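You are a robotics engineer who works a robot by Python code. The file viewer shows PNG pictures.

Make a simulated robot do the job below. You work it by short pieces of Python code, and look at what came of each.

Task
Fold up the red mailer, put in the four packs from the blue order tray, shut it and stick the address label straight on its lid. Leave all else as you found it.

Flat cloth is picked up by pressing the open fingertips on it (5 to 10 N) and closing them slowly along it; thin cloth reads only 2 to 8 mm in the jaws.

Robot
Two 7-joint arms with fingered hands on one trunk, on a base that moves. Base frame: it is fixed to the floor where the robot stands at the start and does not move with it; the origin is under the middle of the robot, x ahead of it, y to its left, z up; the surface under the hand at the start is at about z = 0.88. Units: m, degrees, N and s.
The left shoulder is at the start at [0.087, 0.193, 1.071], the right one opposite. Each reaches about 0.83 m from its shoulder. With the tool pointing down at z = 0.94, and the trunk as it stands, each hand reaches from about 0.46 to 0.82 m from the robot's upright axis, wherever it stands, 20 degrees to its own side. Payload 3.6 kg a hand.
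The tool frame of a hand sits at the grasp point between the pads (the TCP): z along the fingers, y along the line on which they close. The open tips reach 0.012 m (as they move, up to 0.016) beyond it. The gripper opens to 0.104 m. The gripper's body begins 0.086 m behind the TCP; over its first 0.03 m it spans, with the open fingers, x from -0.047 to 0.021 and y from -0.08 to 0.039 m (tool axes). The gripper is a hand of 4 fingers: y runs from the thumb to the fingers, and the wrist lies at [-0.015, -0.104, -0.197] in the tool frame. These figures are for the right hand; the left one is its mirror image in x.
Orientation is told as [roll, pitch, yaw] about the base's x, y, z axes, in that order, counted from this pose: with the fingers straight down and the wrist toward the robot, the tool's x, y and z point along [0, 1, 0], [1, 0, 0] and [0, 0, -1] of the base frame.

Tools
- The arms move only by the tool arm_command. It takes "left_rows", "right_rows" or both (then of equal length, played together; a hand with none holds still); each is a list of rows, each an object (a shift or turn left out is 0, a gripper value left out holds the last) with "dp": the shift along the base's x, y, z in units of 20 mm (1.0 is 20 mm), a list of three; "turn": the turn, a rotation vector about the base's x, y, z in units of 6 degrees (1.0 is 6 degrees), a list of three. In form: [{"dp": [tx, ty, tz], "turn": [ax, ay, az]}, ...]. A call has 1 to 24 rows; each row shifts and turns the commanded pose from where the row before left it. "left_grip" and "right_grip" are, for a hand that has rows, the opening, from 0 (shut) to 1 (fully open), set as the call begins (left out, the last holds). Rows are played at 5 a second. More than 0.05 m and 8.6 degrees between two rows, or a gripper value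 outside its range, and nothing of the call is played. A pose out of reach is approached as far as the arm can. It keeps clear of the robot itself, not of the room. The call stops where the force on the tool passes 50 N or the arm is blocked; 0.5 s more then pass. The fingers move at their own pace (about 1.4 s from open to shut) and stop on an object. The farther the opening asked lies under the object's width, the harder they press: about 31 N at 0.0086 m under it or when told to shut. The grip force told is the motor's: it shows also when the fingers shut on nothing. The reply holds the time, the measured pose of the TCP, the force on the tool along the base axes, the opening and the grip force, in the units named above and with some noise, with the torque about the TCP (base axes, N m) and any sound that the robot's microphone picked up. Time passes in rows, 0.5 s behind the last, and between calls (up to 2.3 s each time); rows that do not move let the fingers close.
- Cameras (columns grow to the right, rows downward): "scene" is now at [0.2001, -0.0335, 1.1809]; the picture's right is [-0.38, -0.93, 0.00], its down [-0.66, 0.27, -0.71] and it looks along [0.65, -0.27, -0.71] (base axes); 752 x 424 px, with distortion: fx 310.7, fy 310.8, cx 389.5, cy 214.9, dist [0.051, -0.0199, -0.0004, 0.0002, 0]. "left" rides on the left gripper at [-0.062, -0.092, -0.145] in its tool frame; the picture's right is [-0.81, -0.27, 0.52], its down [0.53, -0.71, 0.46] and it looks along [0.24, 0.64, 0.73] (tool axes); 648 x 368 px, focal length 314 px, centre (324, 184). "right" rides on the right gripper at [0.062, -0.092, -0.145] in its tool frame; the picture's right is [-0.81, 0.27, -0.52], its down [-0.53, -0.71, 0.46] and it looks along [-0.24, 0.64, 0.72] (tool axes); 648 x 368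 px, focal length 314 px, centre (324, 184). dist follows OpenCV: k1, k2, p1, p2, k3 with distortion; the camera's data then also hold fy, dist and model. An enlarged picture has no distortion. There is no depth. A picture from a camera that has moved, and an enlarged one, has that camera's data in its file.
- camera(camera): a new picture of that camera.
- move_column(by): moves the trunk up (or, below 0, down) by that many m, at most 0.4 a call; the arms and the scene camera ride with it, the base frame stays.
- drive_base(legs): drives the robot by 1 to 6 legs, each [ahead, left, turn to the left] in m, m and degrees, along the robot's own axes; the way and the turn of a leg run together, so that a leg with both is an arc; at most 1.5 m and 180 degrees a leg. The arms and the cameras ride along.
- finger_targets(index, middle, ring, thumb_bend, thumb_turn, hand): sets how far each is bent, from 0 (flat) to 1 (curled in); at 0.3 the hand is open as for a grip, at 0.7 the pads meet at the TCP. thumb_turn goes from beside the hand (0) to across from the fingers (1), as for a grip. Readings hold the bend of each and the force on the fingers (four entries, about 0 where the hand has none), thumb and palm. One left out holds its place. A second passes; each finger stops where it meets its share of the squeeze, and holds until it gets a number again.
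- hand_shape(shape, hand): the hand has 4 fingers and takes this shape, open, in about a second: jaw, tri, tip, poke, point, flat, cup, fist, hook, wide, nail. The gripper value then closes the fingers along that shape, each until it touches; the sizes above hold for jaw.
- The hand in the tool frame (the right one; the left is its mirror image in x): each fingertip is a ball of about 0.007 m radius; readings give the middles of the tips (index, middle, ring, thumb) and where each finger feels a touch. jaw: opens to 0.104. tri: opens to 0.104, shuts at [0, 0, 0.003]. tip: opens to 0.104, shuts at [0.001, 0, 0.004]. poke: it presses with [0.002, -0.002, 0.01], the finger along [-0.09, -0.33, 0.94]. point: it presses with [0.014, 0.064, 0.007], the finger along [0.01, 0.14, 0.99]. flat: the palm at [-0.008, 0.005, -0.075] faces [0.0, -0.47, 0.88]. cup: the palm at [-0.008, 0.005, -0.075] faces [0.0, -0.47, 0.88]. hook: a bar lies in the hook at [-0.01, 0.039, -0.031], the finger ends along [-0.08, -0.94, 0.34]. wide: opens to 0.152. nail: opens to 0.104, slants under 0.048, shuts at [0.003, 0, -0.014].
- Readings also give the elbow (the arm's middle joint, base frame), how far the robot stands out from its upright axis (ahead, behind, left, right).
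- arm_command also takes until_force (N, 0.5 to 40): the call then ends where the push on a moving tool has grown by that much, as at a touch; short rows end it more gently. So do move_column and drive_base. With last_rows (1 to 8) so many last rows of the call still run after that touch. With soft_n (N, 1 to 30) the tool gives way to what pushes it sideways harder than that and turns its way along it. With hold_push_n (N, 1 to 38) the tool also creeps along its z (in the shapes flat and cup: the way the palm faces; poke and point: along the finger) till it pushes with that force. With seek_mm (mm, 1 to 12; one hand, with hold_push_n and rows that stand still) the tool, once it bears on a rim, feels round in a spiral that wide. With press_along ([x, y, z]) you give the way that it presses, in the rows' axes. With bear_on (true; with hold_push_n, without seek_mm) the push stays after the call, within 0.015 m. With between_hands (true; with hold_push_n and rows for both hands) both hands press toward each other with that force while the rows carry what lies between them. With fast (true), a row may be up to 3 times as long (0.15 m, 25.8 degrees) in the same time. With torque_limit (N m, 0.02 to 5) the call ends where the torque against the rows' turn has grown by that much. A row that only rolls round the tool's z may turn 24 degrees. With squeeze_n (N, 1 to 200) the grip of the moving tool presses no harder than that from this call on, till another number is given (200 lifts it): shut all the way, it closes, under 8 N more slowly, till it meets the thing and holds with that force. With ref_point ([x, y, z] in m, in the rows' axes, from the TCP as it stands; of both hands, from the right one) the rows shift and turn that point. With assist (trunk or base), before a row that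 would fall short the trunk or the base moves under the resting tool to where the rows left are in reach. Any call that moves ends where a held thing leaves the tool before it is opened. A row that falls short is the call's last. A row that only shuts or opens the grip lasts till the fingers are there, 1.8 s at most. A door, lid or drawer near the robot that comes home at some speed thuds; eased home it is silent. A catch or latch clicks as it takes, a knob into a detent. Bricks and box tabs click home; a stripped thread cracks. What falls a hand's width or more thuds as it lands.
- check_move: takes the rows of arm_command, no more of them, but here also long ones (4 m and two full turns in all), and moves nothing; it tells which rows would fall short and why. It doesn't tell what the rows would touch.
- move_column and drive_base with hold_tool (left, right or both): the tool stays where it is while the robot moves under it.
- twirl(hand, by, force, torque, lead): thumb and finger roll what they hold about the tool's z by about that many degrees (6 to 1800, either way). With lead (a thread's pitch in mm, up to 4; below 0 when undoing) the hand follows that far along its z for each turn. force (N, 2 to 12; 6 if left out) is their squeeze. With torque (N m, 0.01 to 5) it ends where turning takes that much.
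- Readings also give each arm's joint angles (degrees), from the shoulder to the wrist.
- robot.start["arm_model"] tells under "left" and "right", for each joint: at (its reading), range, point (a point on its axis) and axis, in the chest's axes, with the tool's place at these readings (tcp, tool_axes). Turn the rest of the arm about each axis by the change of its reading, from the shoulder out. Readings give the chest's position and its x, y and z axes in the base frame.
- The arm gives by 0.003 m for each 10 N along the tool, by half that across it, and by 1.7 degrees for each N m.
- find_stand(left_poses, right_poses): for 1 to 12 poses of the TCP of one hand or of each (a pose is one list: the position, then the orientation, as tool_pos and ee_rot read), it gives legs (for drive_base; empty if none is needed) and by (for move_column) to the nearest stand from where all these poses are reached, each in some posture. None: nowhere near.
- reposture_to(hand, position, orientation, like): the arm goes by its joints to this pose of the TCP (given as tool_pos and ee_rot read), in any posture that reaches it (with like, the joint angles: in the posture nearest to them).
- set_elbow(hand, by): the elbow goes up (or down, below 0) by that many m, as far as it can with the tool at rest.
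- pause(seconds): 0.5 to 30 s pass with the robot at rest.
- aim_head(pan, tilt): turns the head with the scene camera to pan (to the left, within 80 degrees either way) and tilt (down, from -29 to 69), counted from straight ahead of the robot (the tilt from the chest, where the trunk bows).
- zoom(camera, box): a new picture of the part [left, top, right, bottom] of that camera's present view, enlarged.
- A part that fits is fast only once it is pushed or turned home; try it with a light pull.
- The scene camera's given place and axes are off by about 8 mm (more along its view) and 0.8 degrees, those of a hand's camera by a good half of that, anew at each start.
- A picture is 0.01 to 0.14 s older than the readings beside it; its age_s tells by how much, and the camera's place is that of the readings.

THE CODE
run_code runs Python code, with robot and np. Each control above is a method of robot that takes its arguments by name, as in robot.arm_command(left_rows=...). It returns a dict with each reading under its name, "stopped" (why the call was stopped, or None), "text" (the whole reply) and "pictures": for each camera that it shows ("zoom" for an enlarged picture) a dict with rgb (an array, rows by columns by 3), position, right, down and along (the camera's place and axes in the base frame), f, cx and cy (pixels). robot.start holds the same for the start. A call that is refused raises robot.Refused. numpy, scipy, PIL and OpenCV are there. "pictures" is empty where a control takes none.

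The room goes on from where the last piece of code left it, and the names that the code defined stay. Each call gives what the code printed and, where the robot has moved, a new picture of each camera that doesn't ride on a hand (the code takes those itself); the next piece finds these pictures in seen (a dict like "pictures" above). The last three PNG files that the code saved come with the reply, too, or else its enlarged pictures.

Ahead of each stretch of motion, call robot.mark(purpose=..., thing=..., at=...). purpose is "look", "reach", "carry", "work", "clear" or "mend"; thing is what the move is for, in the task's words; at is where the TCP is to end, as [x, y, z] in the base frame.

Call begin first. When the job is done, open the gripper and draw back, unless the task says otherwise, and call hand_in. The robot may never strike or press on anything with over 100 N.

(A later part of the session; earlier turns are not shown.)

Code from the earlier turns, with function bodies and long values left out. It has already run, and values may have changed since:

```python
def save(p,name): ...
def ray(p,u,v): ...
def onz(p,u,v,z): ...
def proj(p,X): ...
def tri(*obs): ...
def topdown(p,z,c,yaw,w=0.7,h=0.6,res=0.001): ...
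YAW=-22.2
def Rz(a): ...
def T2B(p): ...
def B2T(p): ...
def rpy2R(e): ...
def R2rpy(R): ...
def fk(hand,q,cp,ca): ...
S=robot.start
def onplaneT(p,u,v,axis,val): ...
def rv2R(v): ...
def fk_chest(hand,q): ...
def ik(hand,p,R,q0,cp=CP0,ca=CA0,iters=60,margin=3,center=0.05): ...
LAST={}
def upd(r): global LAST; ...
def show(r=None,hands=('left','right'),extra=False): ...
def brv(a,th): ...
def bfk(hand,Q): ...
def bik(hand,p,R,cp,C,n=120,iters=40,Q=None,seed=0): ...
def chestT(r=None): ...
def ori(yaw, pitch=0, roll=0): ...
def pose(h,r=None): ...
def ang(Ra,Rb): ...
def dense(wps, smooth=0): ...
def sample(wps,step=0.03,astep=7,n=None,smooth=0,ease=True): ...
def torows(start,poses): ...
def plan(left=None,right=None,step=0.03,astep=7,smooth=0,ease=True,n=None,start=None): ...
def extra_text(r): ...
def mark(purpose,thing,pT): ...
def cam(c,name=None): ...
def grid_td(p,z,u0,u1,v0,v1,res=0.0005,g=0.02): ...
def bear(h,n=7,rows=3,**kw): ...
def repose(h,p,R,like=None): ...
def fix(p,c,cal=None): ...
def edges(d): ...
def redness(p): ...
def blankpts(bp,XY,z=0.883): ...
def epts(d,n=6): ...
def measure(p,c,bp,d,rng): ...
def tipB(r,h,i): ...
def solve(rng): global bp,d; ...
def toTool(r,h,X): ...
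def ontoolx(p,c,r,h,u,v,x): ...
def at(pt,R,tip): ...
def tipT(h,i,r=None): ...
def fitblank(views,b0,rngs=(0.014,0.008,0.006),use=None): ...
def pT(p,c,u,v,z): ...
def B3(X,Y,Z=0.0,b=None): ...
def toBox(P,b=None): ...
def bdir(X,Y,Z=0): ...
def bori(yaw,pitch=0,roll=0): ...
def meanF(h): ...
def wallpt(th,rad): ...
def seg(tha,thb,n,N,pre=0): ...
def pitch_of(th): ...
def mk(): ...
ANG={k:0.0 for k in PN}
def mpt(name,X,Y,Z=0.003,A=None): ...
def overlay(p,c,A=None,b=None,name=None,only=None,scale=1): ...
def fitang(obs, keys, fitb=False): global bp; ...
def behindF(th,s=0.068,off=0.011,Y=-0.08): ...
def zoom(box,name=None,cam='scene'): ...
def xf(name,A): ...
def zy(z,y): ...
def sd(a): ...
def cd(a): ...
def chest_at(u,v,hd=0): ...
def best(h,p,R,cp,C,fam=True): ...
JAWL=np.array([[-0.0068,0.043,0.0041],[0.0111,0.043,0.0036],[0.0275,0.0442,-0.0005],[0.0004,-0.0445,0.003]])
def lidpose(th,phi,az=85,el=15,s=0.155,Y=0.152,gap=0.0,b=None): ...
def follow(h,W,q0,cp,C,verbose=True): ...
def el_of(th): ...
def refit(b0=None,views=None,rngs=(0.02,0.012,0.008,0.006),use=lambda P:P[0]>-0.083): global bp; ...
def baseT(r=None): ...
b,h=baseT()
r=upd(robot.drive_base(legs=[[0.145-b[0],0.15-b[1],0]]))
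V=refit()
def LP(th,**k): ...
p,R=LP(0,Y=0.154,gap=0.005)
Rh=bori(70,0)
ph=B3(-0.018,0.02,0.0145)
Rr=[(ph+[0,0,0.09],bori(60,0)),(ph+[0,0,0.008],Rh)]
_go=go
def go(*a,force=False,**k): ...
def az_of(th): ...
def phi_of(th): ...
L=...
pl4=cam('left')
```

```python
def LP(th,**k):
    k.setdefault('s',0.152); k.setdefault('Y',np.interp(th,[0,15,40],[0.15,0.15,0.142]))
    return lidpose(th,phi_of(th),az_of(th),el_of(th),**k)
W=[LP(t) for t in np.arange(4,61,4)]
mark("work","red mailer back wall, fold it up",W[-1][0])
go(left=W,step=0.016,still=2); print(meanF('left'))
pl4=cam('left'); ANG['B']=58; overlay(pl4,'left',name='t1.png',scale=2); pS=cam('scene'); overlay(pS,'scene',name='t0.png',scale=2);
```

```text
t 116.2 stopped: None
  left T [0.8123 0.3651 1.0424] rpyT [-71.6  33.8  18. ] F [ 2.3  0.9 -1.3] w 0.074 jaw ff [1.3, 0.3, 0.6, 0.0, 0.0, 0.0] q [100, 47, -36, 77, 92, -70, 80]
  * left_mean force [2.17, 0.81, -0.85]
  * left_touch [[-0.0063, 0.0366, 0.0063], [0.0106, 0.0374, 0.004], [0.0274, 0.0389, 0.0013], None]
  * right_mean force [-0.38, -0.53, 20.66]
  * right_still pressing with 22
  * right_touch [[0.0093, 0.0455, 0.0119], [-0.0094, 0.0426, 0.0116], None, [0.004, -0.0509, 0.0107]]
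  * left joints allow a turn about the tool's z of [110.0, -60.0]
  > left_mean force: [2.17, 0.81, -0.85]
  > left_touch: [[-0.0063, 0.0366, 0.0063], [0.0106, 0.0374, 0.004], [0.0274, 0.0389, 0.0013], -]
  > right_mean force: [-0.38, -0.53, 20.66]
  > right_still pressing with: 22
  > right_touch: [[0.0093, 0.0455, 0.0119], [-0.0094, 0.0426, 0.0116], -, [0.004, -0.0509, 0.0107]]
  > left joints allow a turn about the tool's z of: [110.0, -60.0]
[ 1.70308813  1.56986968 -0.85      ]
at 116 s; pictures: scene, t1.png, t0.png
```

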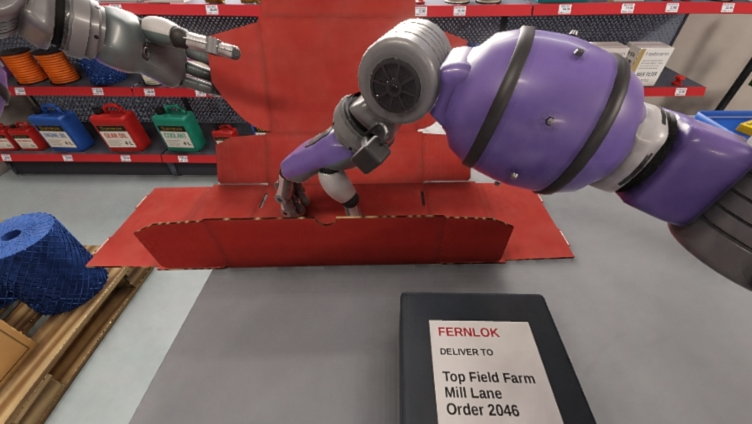

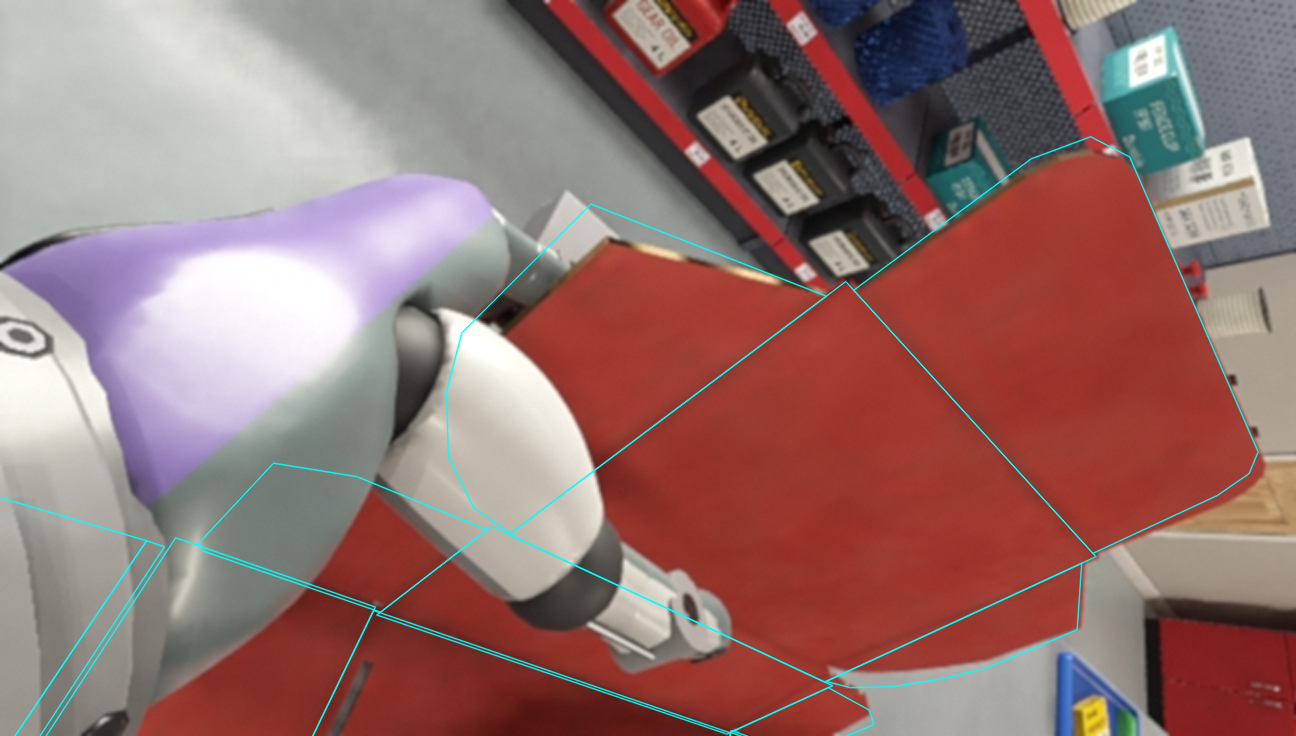

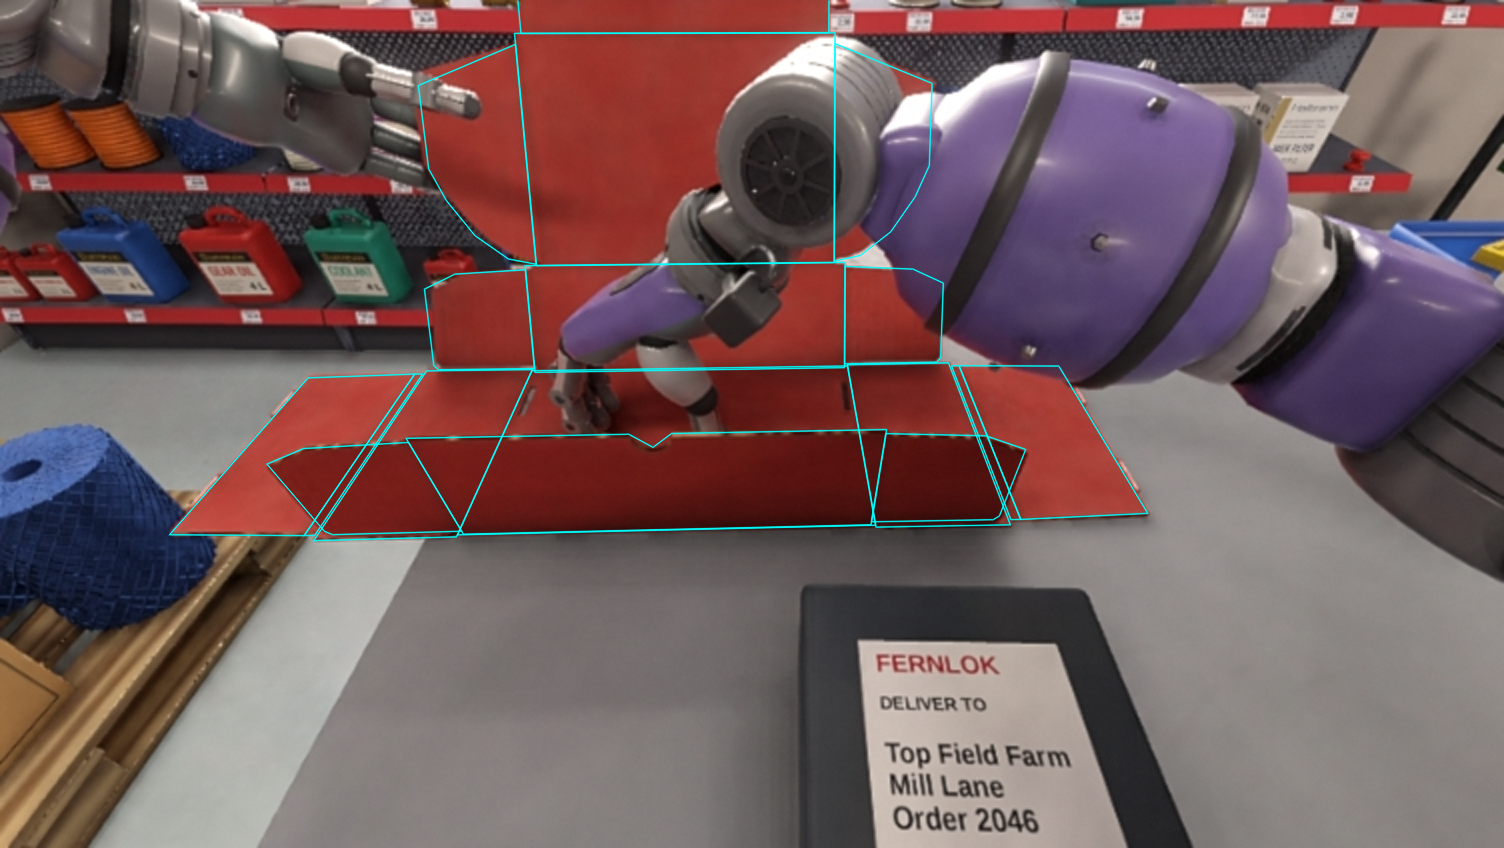

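```python
def LP(th,**k):
    k.setdefault('s',0.152); k.setdefault('Y',np.interp(th,[0,15,40,60,90],[0.15,0.15,0.142,0.142,0.135]))
    return lidpose(th,phi_of(th),az_of(th),el_of(th),**k)
W=[LP(t) for t in np.arange(65,101,5)]+[LP(t,Y=0.135) for t in (94,86,78,70,64)]
mark("work","red mailer back wall, fold it up",W[7][0])
go(left=W,step=0.018,still=2,quiet=True); show(hands=['left']); print(meanF('left'))
pr,Rr=pose('right'); ph=B3(-0.03,-0.247,0.0145); Rh=bori(72,0)
mark("reach","red mailer right side panel, to hold it down",ph)
go(right=[(pr+[0,0,0.02],Rr),(ph+[0,0.02,0.022],Rh),(ph+[0,0,0.007],Rh)],smooth=0.012,step=0.03,quiet=True)
go(right=[(ph-[0,0,0.01],Rh)],step=0.003,ease=False,until_force=4,quiet=True)
bear('right',28,rows=5)
pl4=cam('left'); ANG['B']=62; overlay(pl4,'left',name='t1.png',scale=2); pS=cam('scene'); overlay(pS,'scene',name='t0.png',scale=2);
```

```text
t 119.4 stopped: None
  left T [0.7977 0.3616 1.0467] rpyT [-72.2  32.2  16.6] F [-0.2  0.8 -0.5] w 0.0743 jaw ff [0.5, 0.0, 0.0, 0.0, 0.0, 0.0] q [98, 49, -34, 81, 92, -69, 80]
  * left_mean force [0.46, 0.63, -0.44]
  * left_touch [[-0.0095, 0.0304, -0.0529], None, None, None]
  * right_mean force [0.37, -0.56, 20.73]
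  * right_still pressing with 22
  * right_touch [[0.0092, 0.0459, 0.0107], [-0.0087, 0.0438, 0.0111], None, [0.0028, -0.0506, 0.0101]]
  * left joints allow a turn about the tool's z of [110.0, -70.0]
[ 0.18786077  0.75710523 -0.44      ]
t 131.3 stopped: None
  right T [0.658 0.119 0.894] rpyT [-0.3 -0.3 72.5] F [-1.4 -3.1 29.2] w 0.0716 jaw ff [5.2, 8.3, 0.0, 0.1, 14.8, 0.0] q [109, 40, -68, 104, 89, -68, -12]
    bend [0.42, 0.44, 0.42, 0.42, 0.99] tips [[0.0065, 0.0427, 0.0041], [-0.0109, 0.041, 0.0032], [-0.0275, 0.0439, 0.0005], [0.0003, -0.0446, 0.0033]]
  * left_mean force [0.38, 0.0, -0.03]
  * left_touch [[-0.01, 0.032, -0.0499], None, None, None]
  * right_mean force [-1.25, -2.21, 22.61]
  * right_still pressing with 28
  * right_touch [[0.0096, 0.0467, 0.0111], [-0.009, 0.0411, 0.0108], None, [0.0043, -0.0512, 0.0107]]
  * right joints allow a turn about the tool's z of [200.0, -150.0]
at 131 s; pictures: scene, t1.png, t0.png
```

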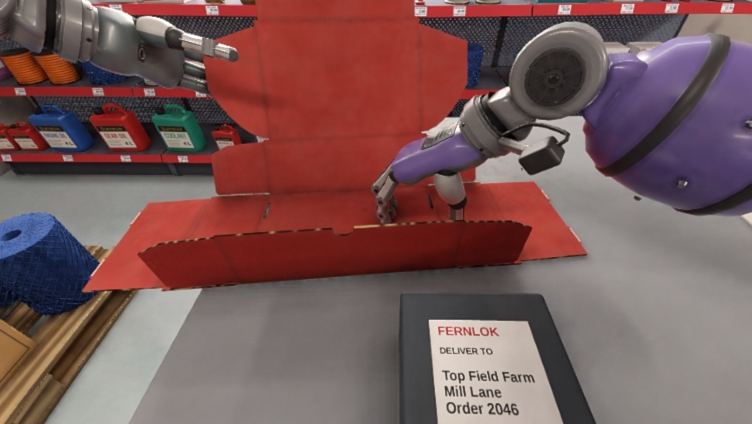

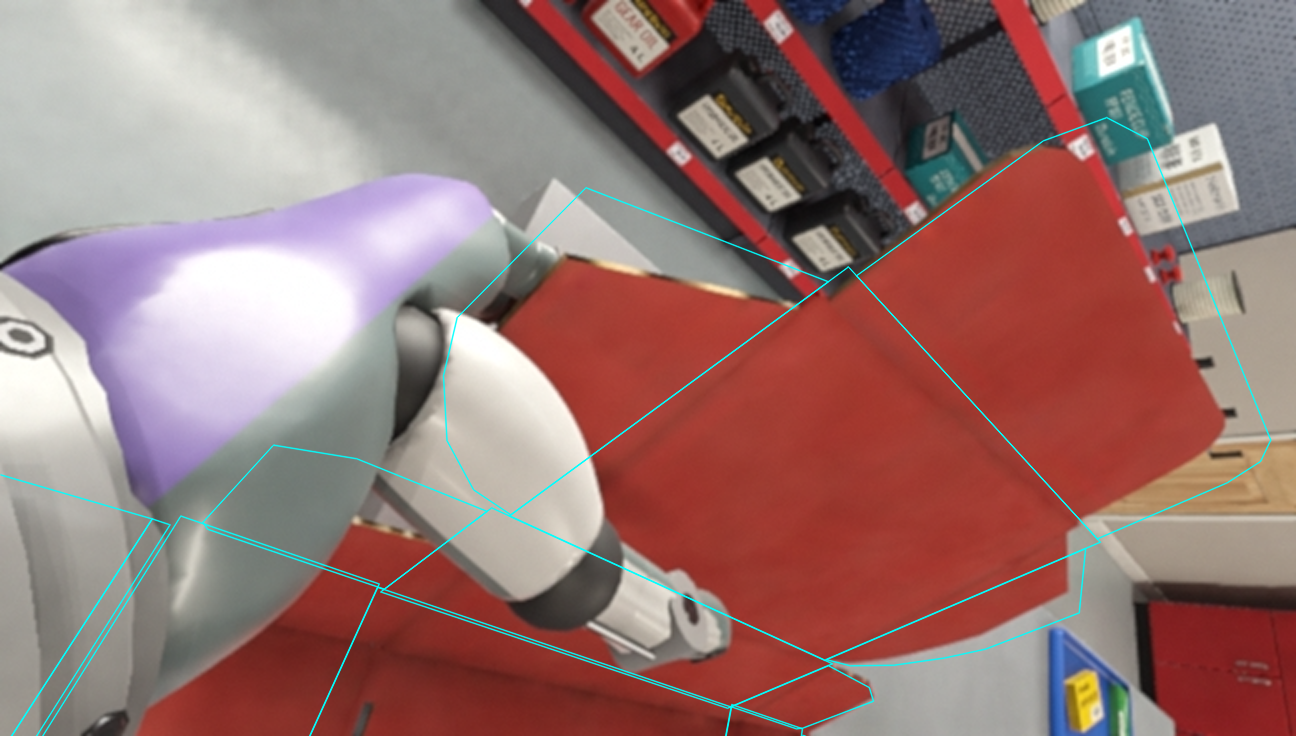

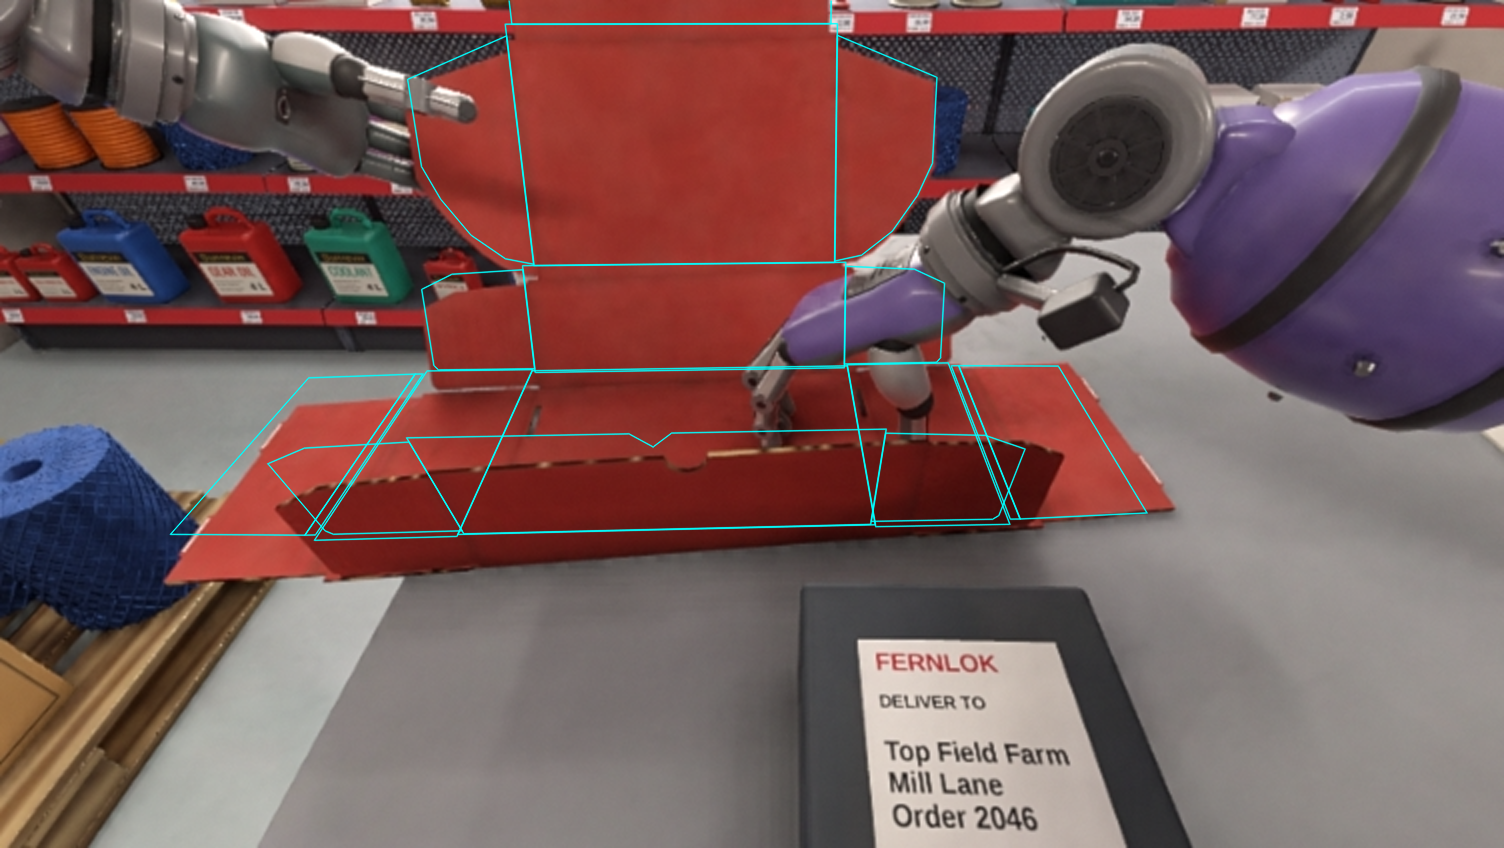

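```python
LOG=[]
def upd(r):
    global LAST
    if 'left_tool_pos' in r: LAST=r; LOG.append(r['text'])
    if r.get('stopped'): print('   STOP:',r['stopped'])
    for l in r['text'].split('\n'):
        if any(w in l for w in ('sound','heard','click','thud','crack','reach')): print('   >>',l)
    return r
def extra_text(r): pass
def show(r=None,hands=('left','right'),extra=False):
    r=r or LAST
    print('t',r['time_s'])
    for h in hands:
        p,R=pose(h,r)
        print(' ',h,'T',p.round(4),'box',toBox(p).round(4),'rpy',R2rpy(R).round(1),'F',B2T(r.get(h+'_mean force',r[h+'_force'])).round(1),'w',r[h+'_gripper_width'],r[h+'_shape'],'ff',r[h+'_finger forces'],'q',np.round(r[h+'_joint angles']).astype(int).tolist(),'BEARS' if h+'_still pressing with' in r else '')
        if h+'_touch' in r: print('     touch(box)',[None if t is None else toBox(p+R@np.array(t)).round(3).tolist() for t in r[h+'_touch']])
        if extra: print('     bend',r[h+'_bend'],'tips',r[h+'_fingertips'])
    for k,v in r.items():
        if k not in S and not any(w in k for w in ('_touch','mean force','joints allow','still pressing','stopped in')): print('  *',k,v)
zS=zoom([60,0,620,316]); pr3=cam('right')
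ANG['lid']=3; ANG['dL']=10; ANG['B']=55
fitang([(pS,'scene','iR',-.0758,-.2927,.003,586,254),(pS,'scene','iL',-.0758,.2927,.003,83,290),(pS,'scene','iR',.0758,-.2927,.003,533,182),(pS,'scene','iL',.0758,.2927,.003,148,203)],[],fitb=True)
refit(views=[('scene',zS),('right',pr3)],use=lambda P:abs(P[0])<0.083)
overlay(zS,'scene',name='t0.png',scale=2); overlay(pr3,'right',name='t1.png',scale=2); overlay(pl4,'left',name='t2.png',scale=2);
```

```text
blank [0.6632 0.213 ] 5.8
{} res [ 0.5 -0.4 -1.1  0.   0.4 -0.8  0.5 -0.8]
blank [0.6622 0.2123] yaw 5.88 [54, 2] rms 0.36
at 131 s; pictures: t0.png, t1.png, t2.png
```

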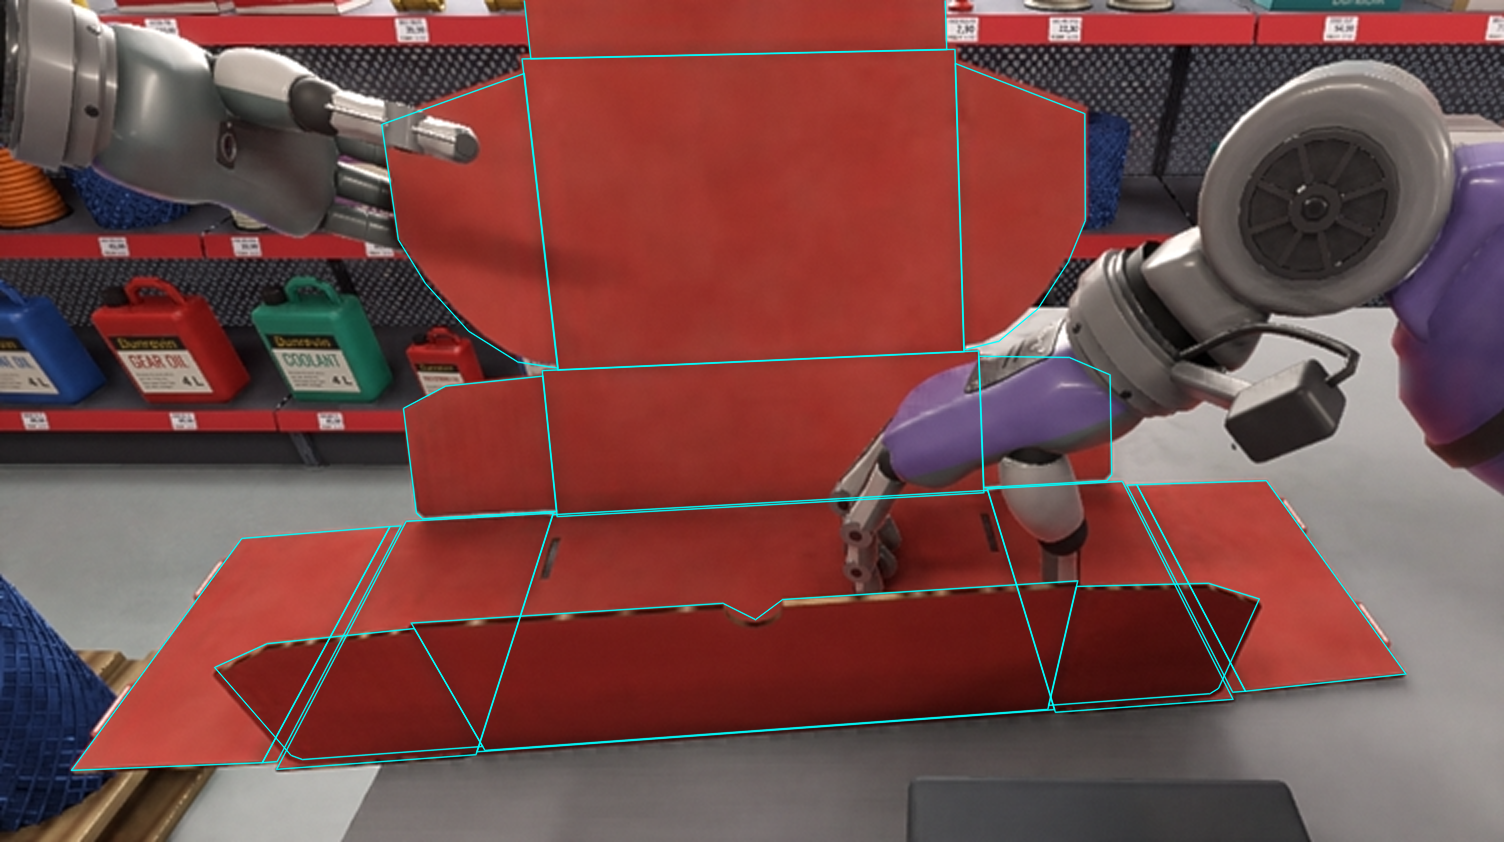

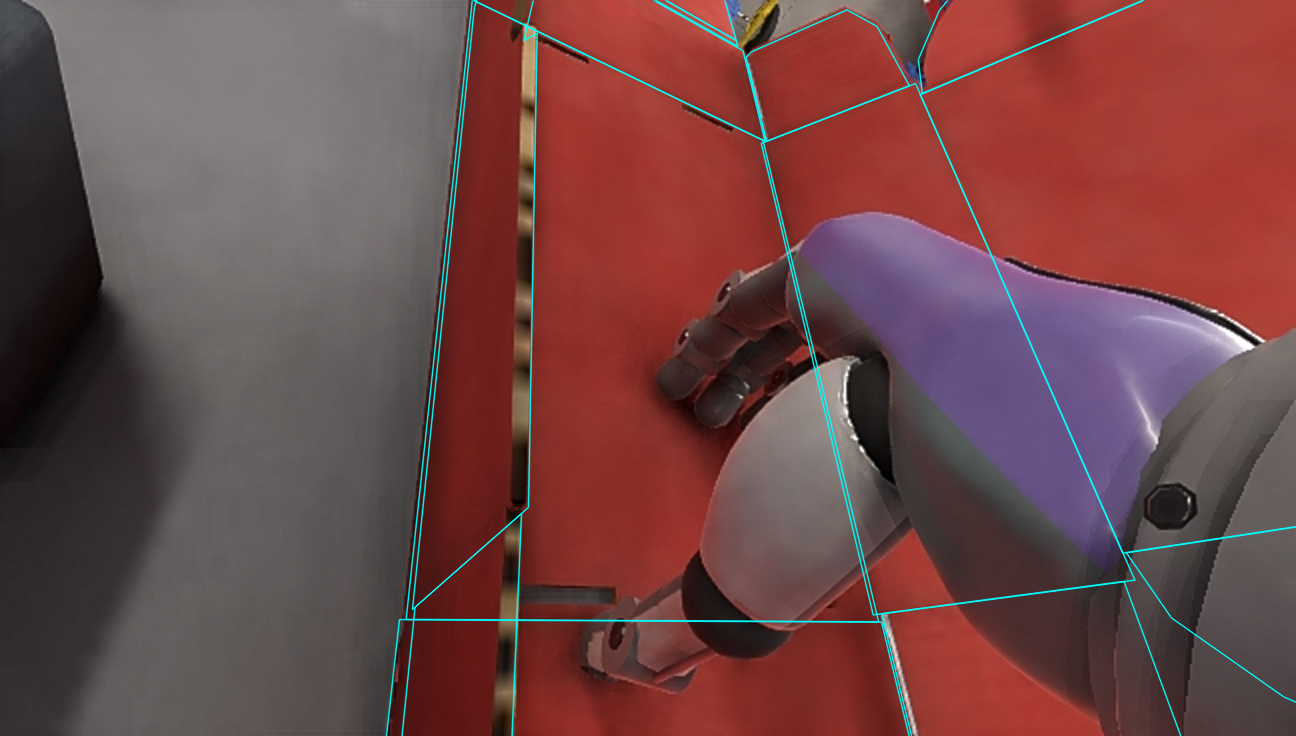

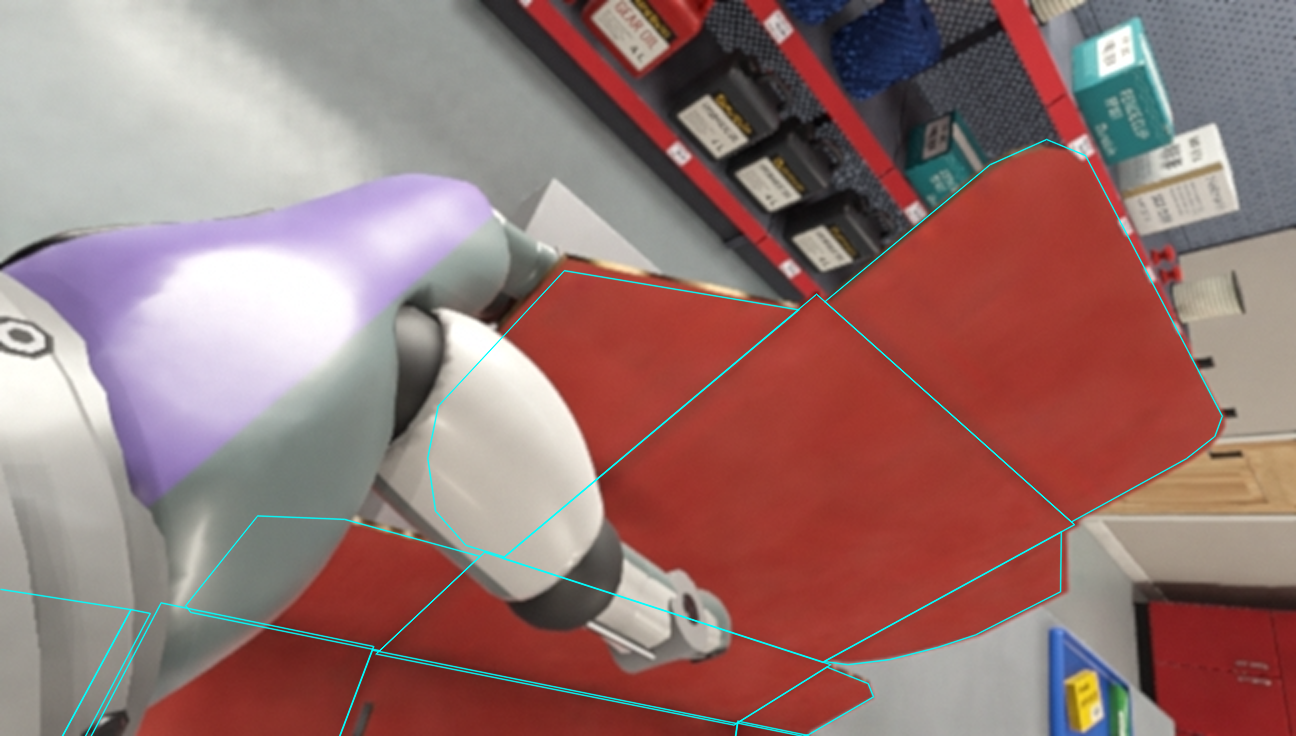

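```python
pr,Rr=pose('right'); ph=B3(-0.028,-0.245,0.0145); Rh=bori(72,0)
mark("reach","red mailer right side panel, to hold it down",ph)
Rw=[(pr+[0,0,0.03],Rr),(ph+[0,0.02,0.03],Rh),(ph+[0,0,0.014],Rh)]
r=go(right=Rw,left=[LP(53,Y=0.142,gap=0.002)],smooth=0.012,step=0.028)
```

```text
t 134.0
  left T [0.8029 0.3623 1.0322] box [0.1554 0.1348 0.1522] rpy [-71.2  36.1  23.5] F [-0.5 -0.3 -0.4] w 0.074 jaw ff [0.4, 0.1, 0.1, 0.1, 0.0, 0.0] q [97, 50, -36, 85, 88, -67, 91] 
     touch(box) [[0.182, 0.187, 0.152], None, None, None]
  right T [ 0.6618 -0.0324  0.8947] box [-0.0254 -0.2434  0.0147] rpy [ 0.5  0.4 78. ] F [-0.1  1.3  2.3] w 0.0729 jaw ff [0.1, 1.8, 0.0, 0.0, 0.0, 0.0] q [104, 57, -61, 98, 105, -76, -41] 
     touch(box) [None, [-0.001, -0.206, 0.003], None, None]
at 134 s; pictures: scene
```

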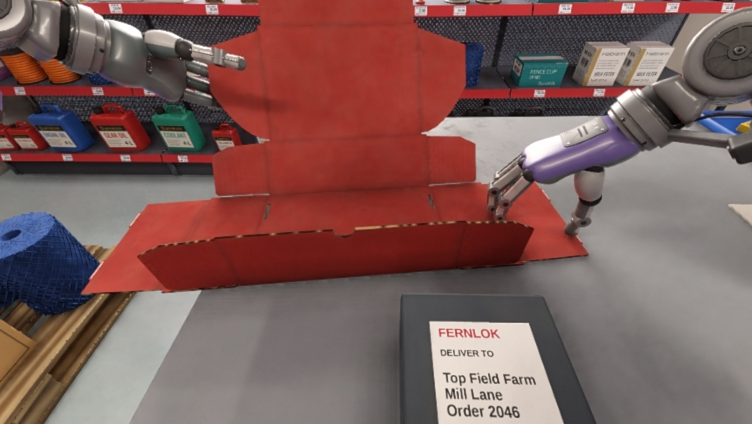

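```python
def cmd(h):
    # commanded pose estimate: while a hand bears on, its aim lies deeper than the tool
    p,R=pose(h)
    if h+'_still pressing with' in LAST: p=p+R[:,2]*0.00048*LAST[h+'_still pressing with']
    return p,R
_plan=plan
def plan(left=None,right=None,step=0.03,astep=7,smooth=0,ease=True,n=None,start=None):
    st={h:cmd(h) for h in ('left','right')}; st.update(start or {})
    return _plan(left,right,step,astep,smooth,ease,n,st)
bear('right',28,rows=5)
refit(views=[('scene',zoom([60,0,620,316]))],use=lambda P:abs(P[0])<0.083)
W=[LP(t) for t in np.arange(60,141,5)]
mark("work","red mailer back wall, fold it past upright",W[-1][0])
go(left=W,step=0.016,still=2)
pl4=cam('left'); zS=zoom([60,0,620,316]); pr3=cam('right'); ANG.update(B=134,lid=7,dL=20)
overlay(zS,'scene',name='t0.png',scale=2); overlay(pr3,'right',name='t1.png',scale=2); overlay(pl4,'left',name='t2.png',scale=2);
```

```text
t 135.5
  right T [ 0.6624 -0.0319  0.8934] box [-0.0248 -0.2429  0.0134] rpy [-0.2 -0.5 77.9] F [-0.9  0.6 21.6] w 0.0708 jaw ff [1.4, 15.9, 0.1, 0.0, 10.7, 0.0] q [104, 57, -60, 98, 105, -75, -41] BEARS
     touch(box) [[-0.02, -0.195, 0.003], [-0.004, -0.206, 0.002], None, [-0.044, -0.29, 0.002]]
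     bend [0.42, 0.44, 0.42, 0.43, 0.99] tips [[0.0052, 0.0432, 0.0037], [-0.0112, 0.0419, 0.003], [-0.0275, 0.0439, 0.0005], [0.0003, -0.0453, 0.0033]]
blank [0.6612 0.2116] yaw 6.12 [46] rms 0.36
t 139.6
  left T [0.5846 0.342  1.0141] box [-0.0622  0.1379  0.1341] rpy [-65.3   8.4   0.3] F [ 1.6 -0.2  1. ] w 0.0736 jaw ff [0.1, 0.0, 1.5, 0.0, 0.0, 0.1] q [58, 99, -24, 127, 140, -27, 33] 
     touch(box) [None, None, [-0.023, 0.141, 0.098], None]
at 140 s; pictures: scene, t0.png, t1.png, t2.png
```

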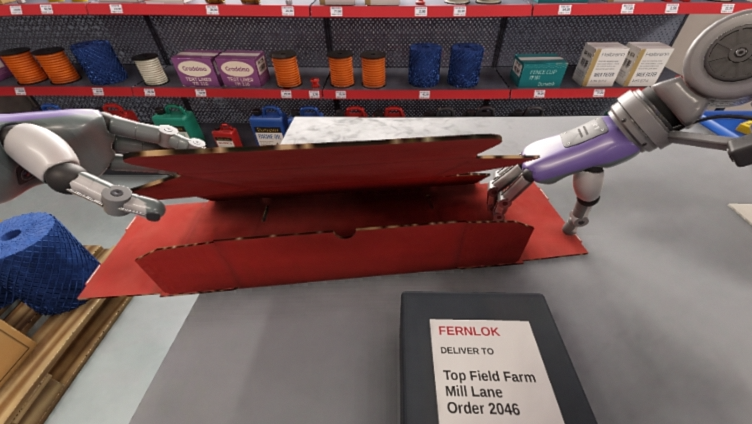

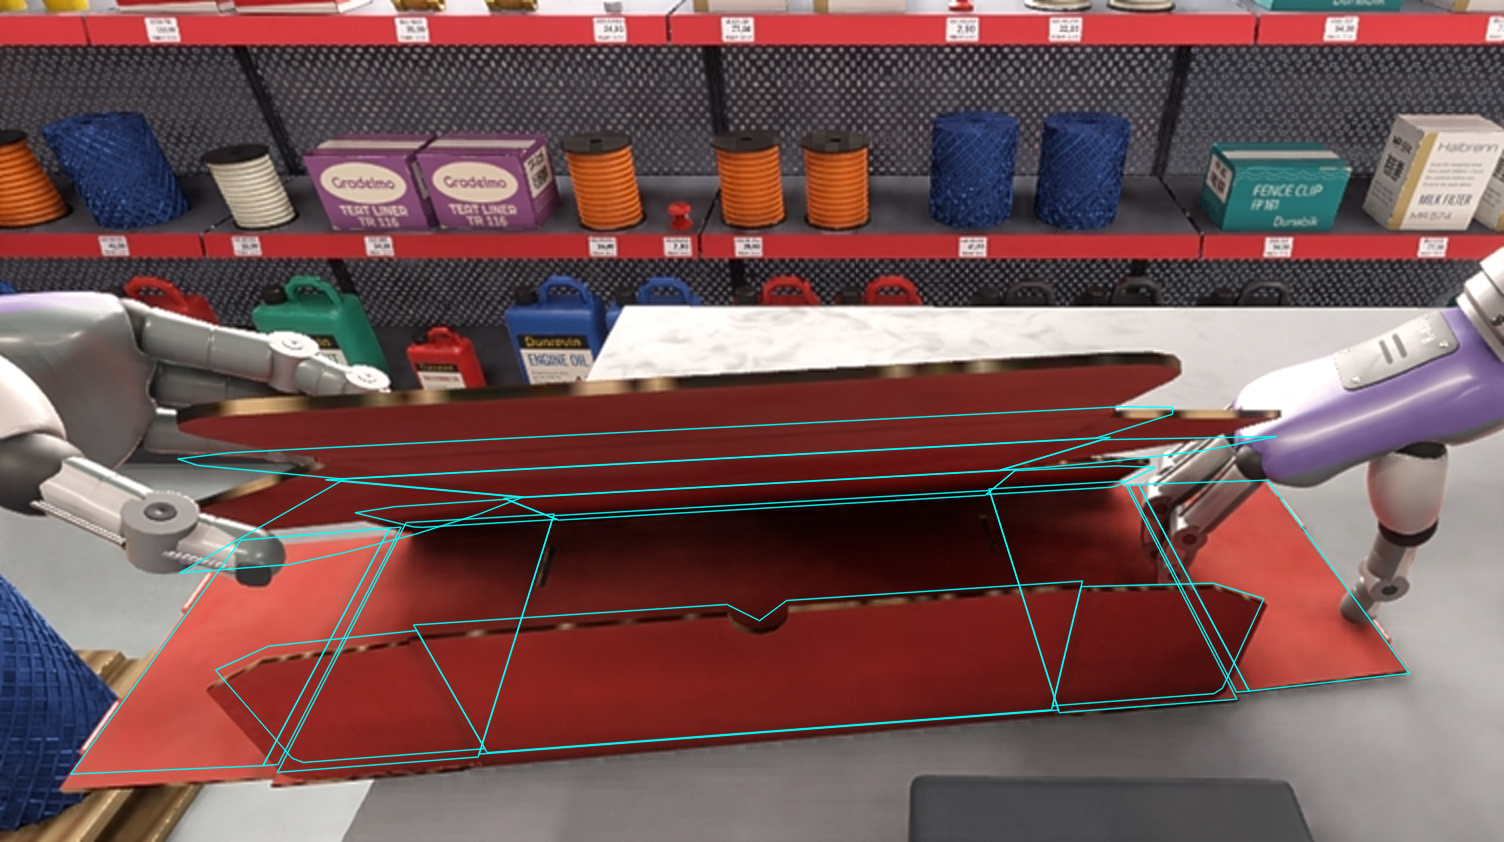

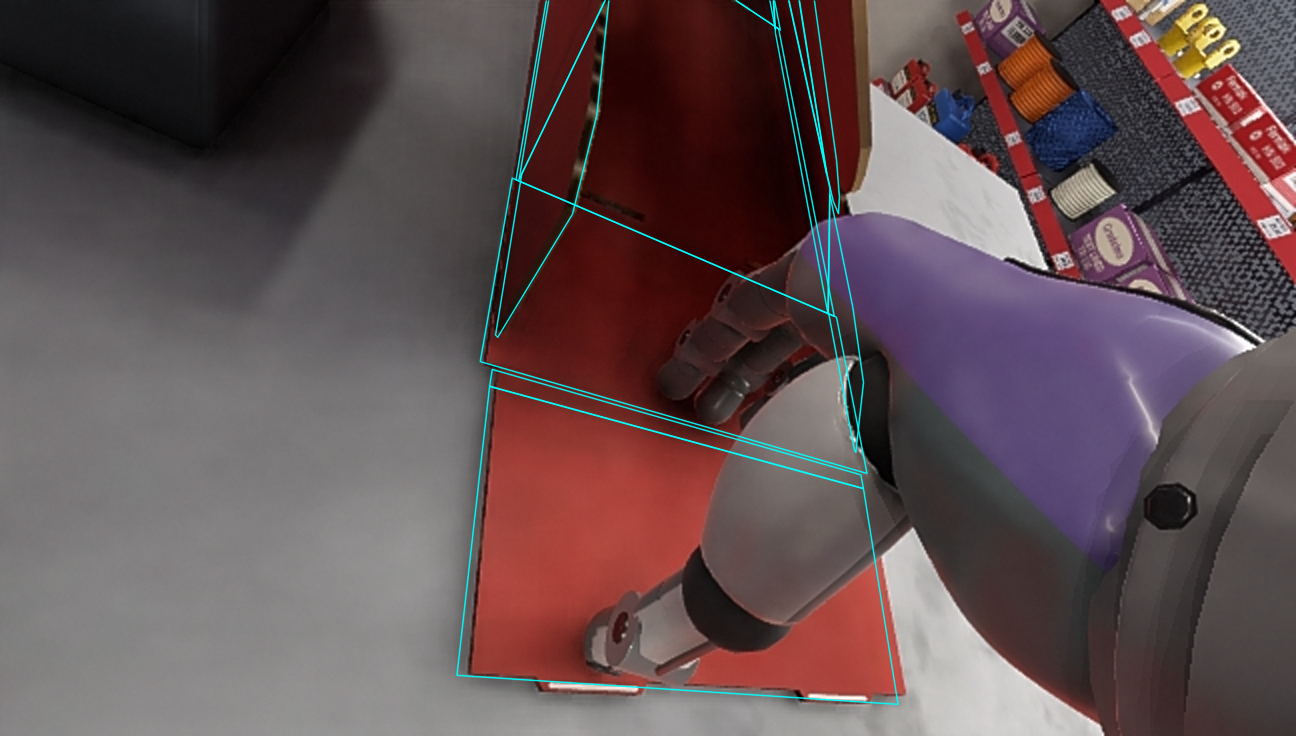

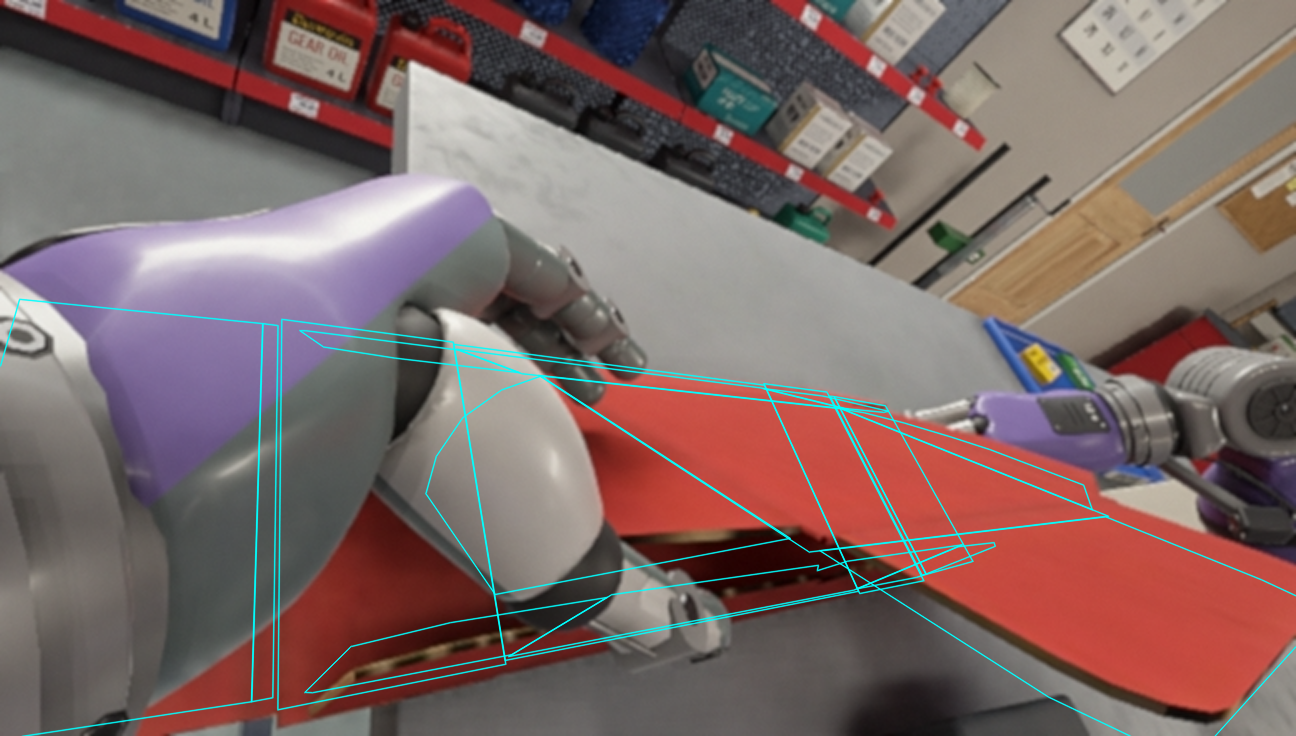

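```python
refit(views=[('scene',zS),('right',pr3)],use=lambda P:abs(P[0])<0.083)
zz=zoom([470,130,560,200],'z0.png')
fitang([(zS,'scene','dR',.288,-.186,.0015,639,207),(zS,'scene','eBR',.146,-.2,.0015,574,231),(zS,'scene','tuck',.398,-.09,.0015,578,179),(pl4,'left','lid',.322,-.1145,0,549,248),(pl4,'left','lid',.322,.1145,0,408,267)],['B','lid'])
print(LAST['right_finger forces'],LAST.get('right_touch'))
```

```text
blank [0.6587 0.213 ] yaw 7.17 [35, 25] rms 1.09
{'B': np.float64(133.2), 'lid': np.float64(6.1)} res [ -2.2   0.7   0.1  -0.5 -12.4   1.4   8.    1.3   4.5   0.8]
[0.1, 17.3, 0.0, 0.0, 11.4, 0.1] [None, [-0.0087, 0.0431, 0.0127], None, [0.0035, -0.0482, 0.0111]]
at 140 s; pictures: z0.png
```

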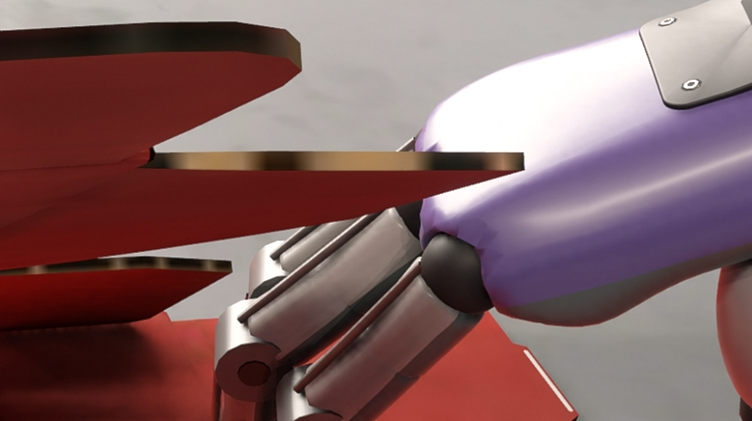

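```python
W=[LP(t) for t in (144,138,130,122,114,106,98,90,84)]+[LP(80,gap=0.008,Y=0.15)]
mark("work","red mailer back wall, fold it past upright",W[0][0])
go(left=W[:1],step=0.008,quiet=True)
mark("clear","red mailer back wall",W[-1][0])
go(left=W[1:],step=0.022)
pl4=cam('left'); zS=zoom([60,0,620,316]); pr3=cam('right'); ANG.update(B=87,lid=3,dL=8)
refit(views=[('scene',zS),('right',pr3)],use=lambda P:abs(P[0])<0.083)
overlay(zS,'scene',name='t0.png',scale=2); overlay(pr3,'right',name='t1.png',scale=2); overlay(pl4,'left',name='t2.png',scale=2);
```

```text
t 144.1
  left T [0.7379 0.3699 1.0557] box [0.0982 0.1458 0.1757] rpy [-73.3  26.9  16.2] F [ 0.1  0.4 -0.3] w 0.0736 jaw ff [0.0, 0.0, 0.0, 0.0, 0.1, 0.0] q [-9, 114, 41, 99, 146, -29, 58] 
blank [0.6588 0.213 ] yaw 7.15 [41, 25] rms 1.06
at 144 s; pictures: scene, t0.png, t1.png, t2.png
```

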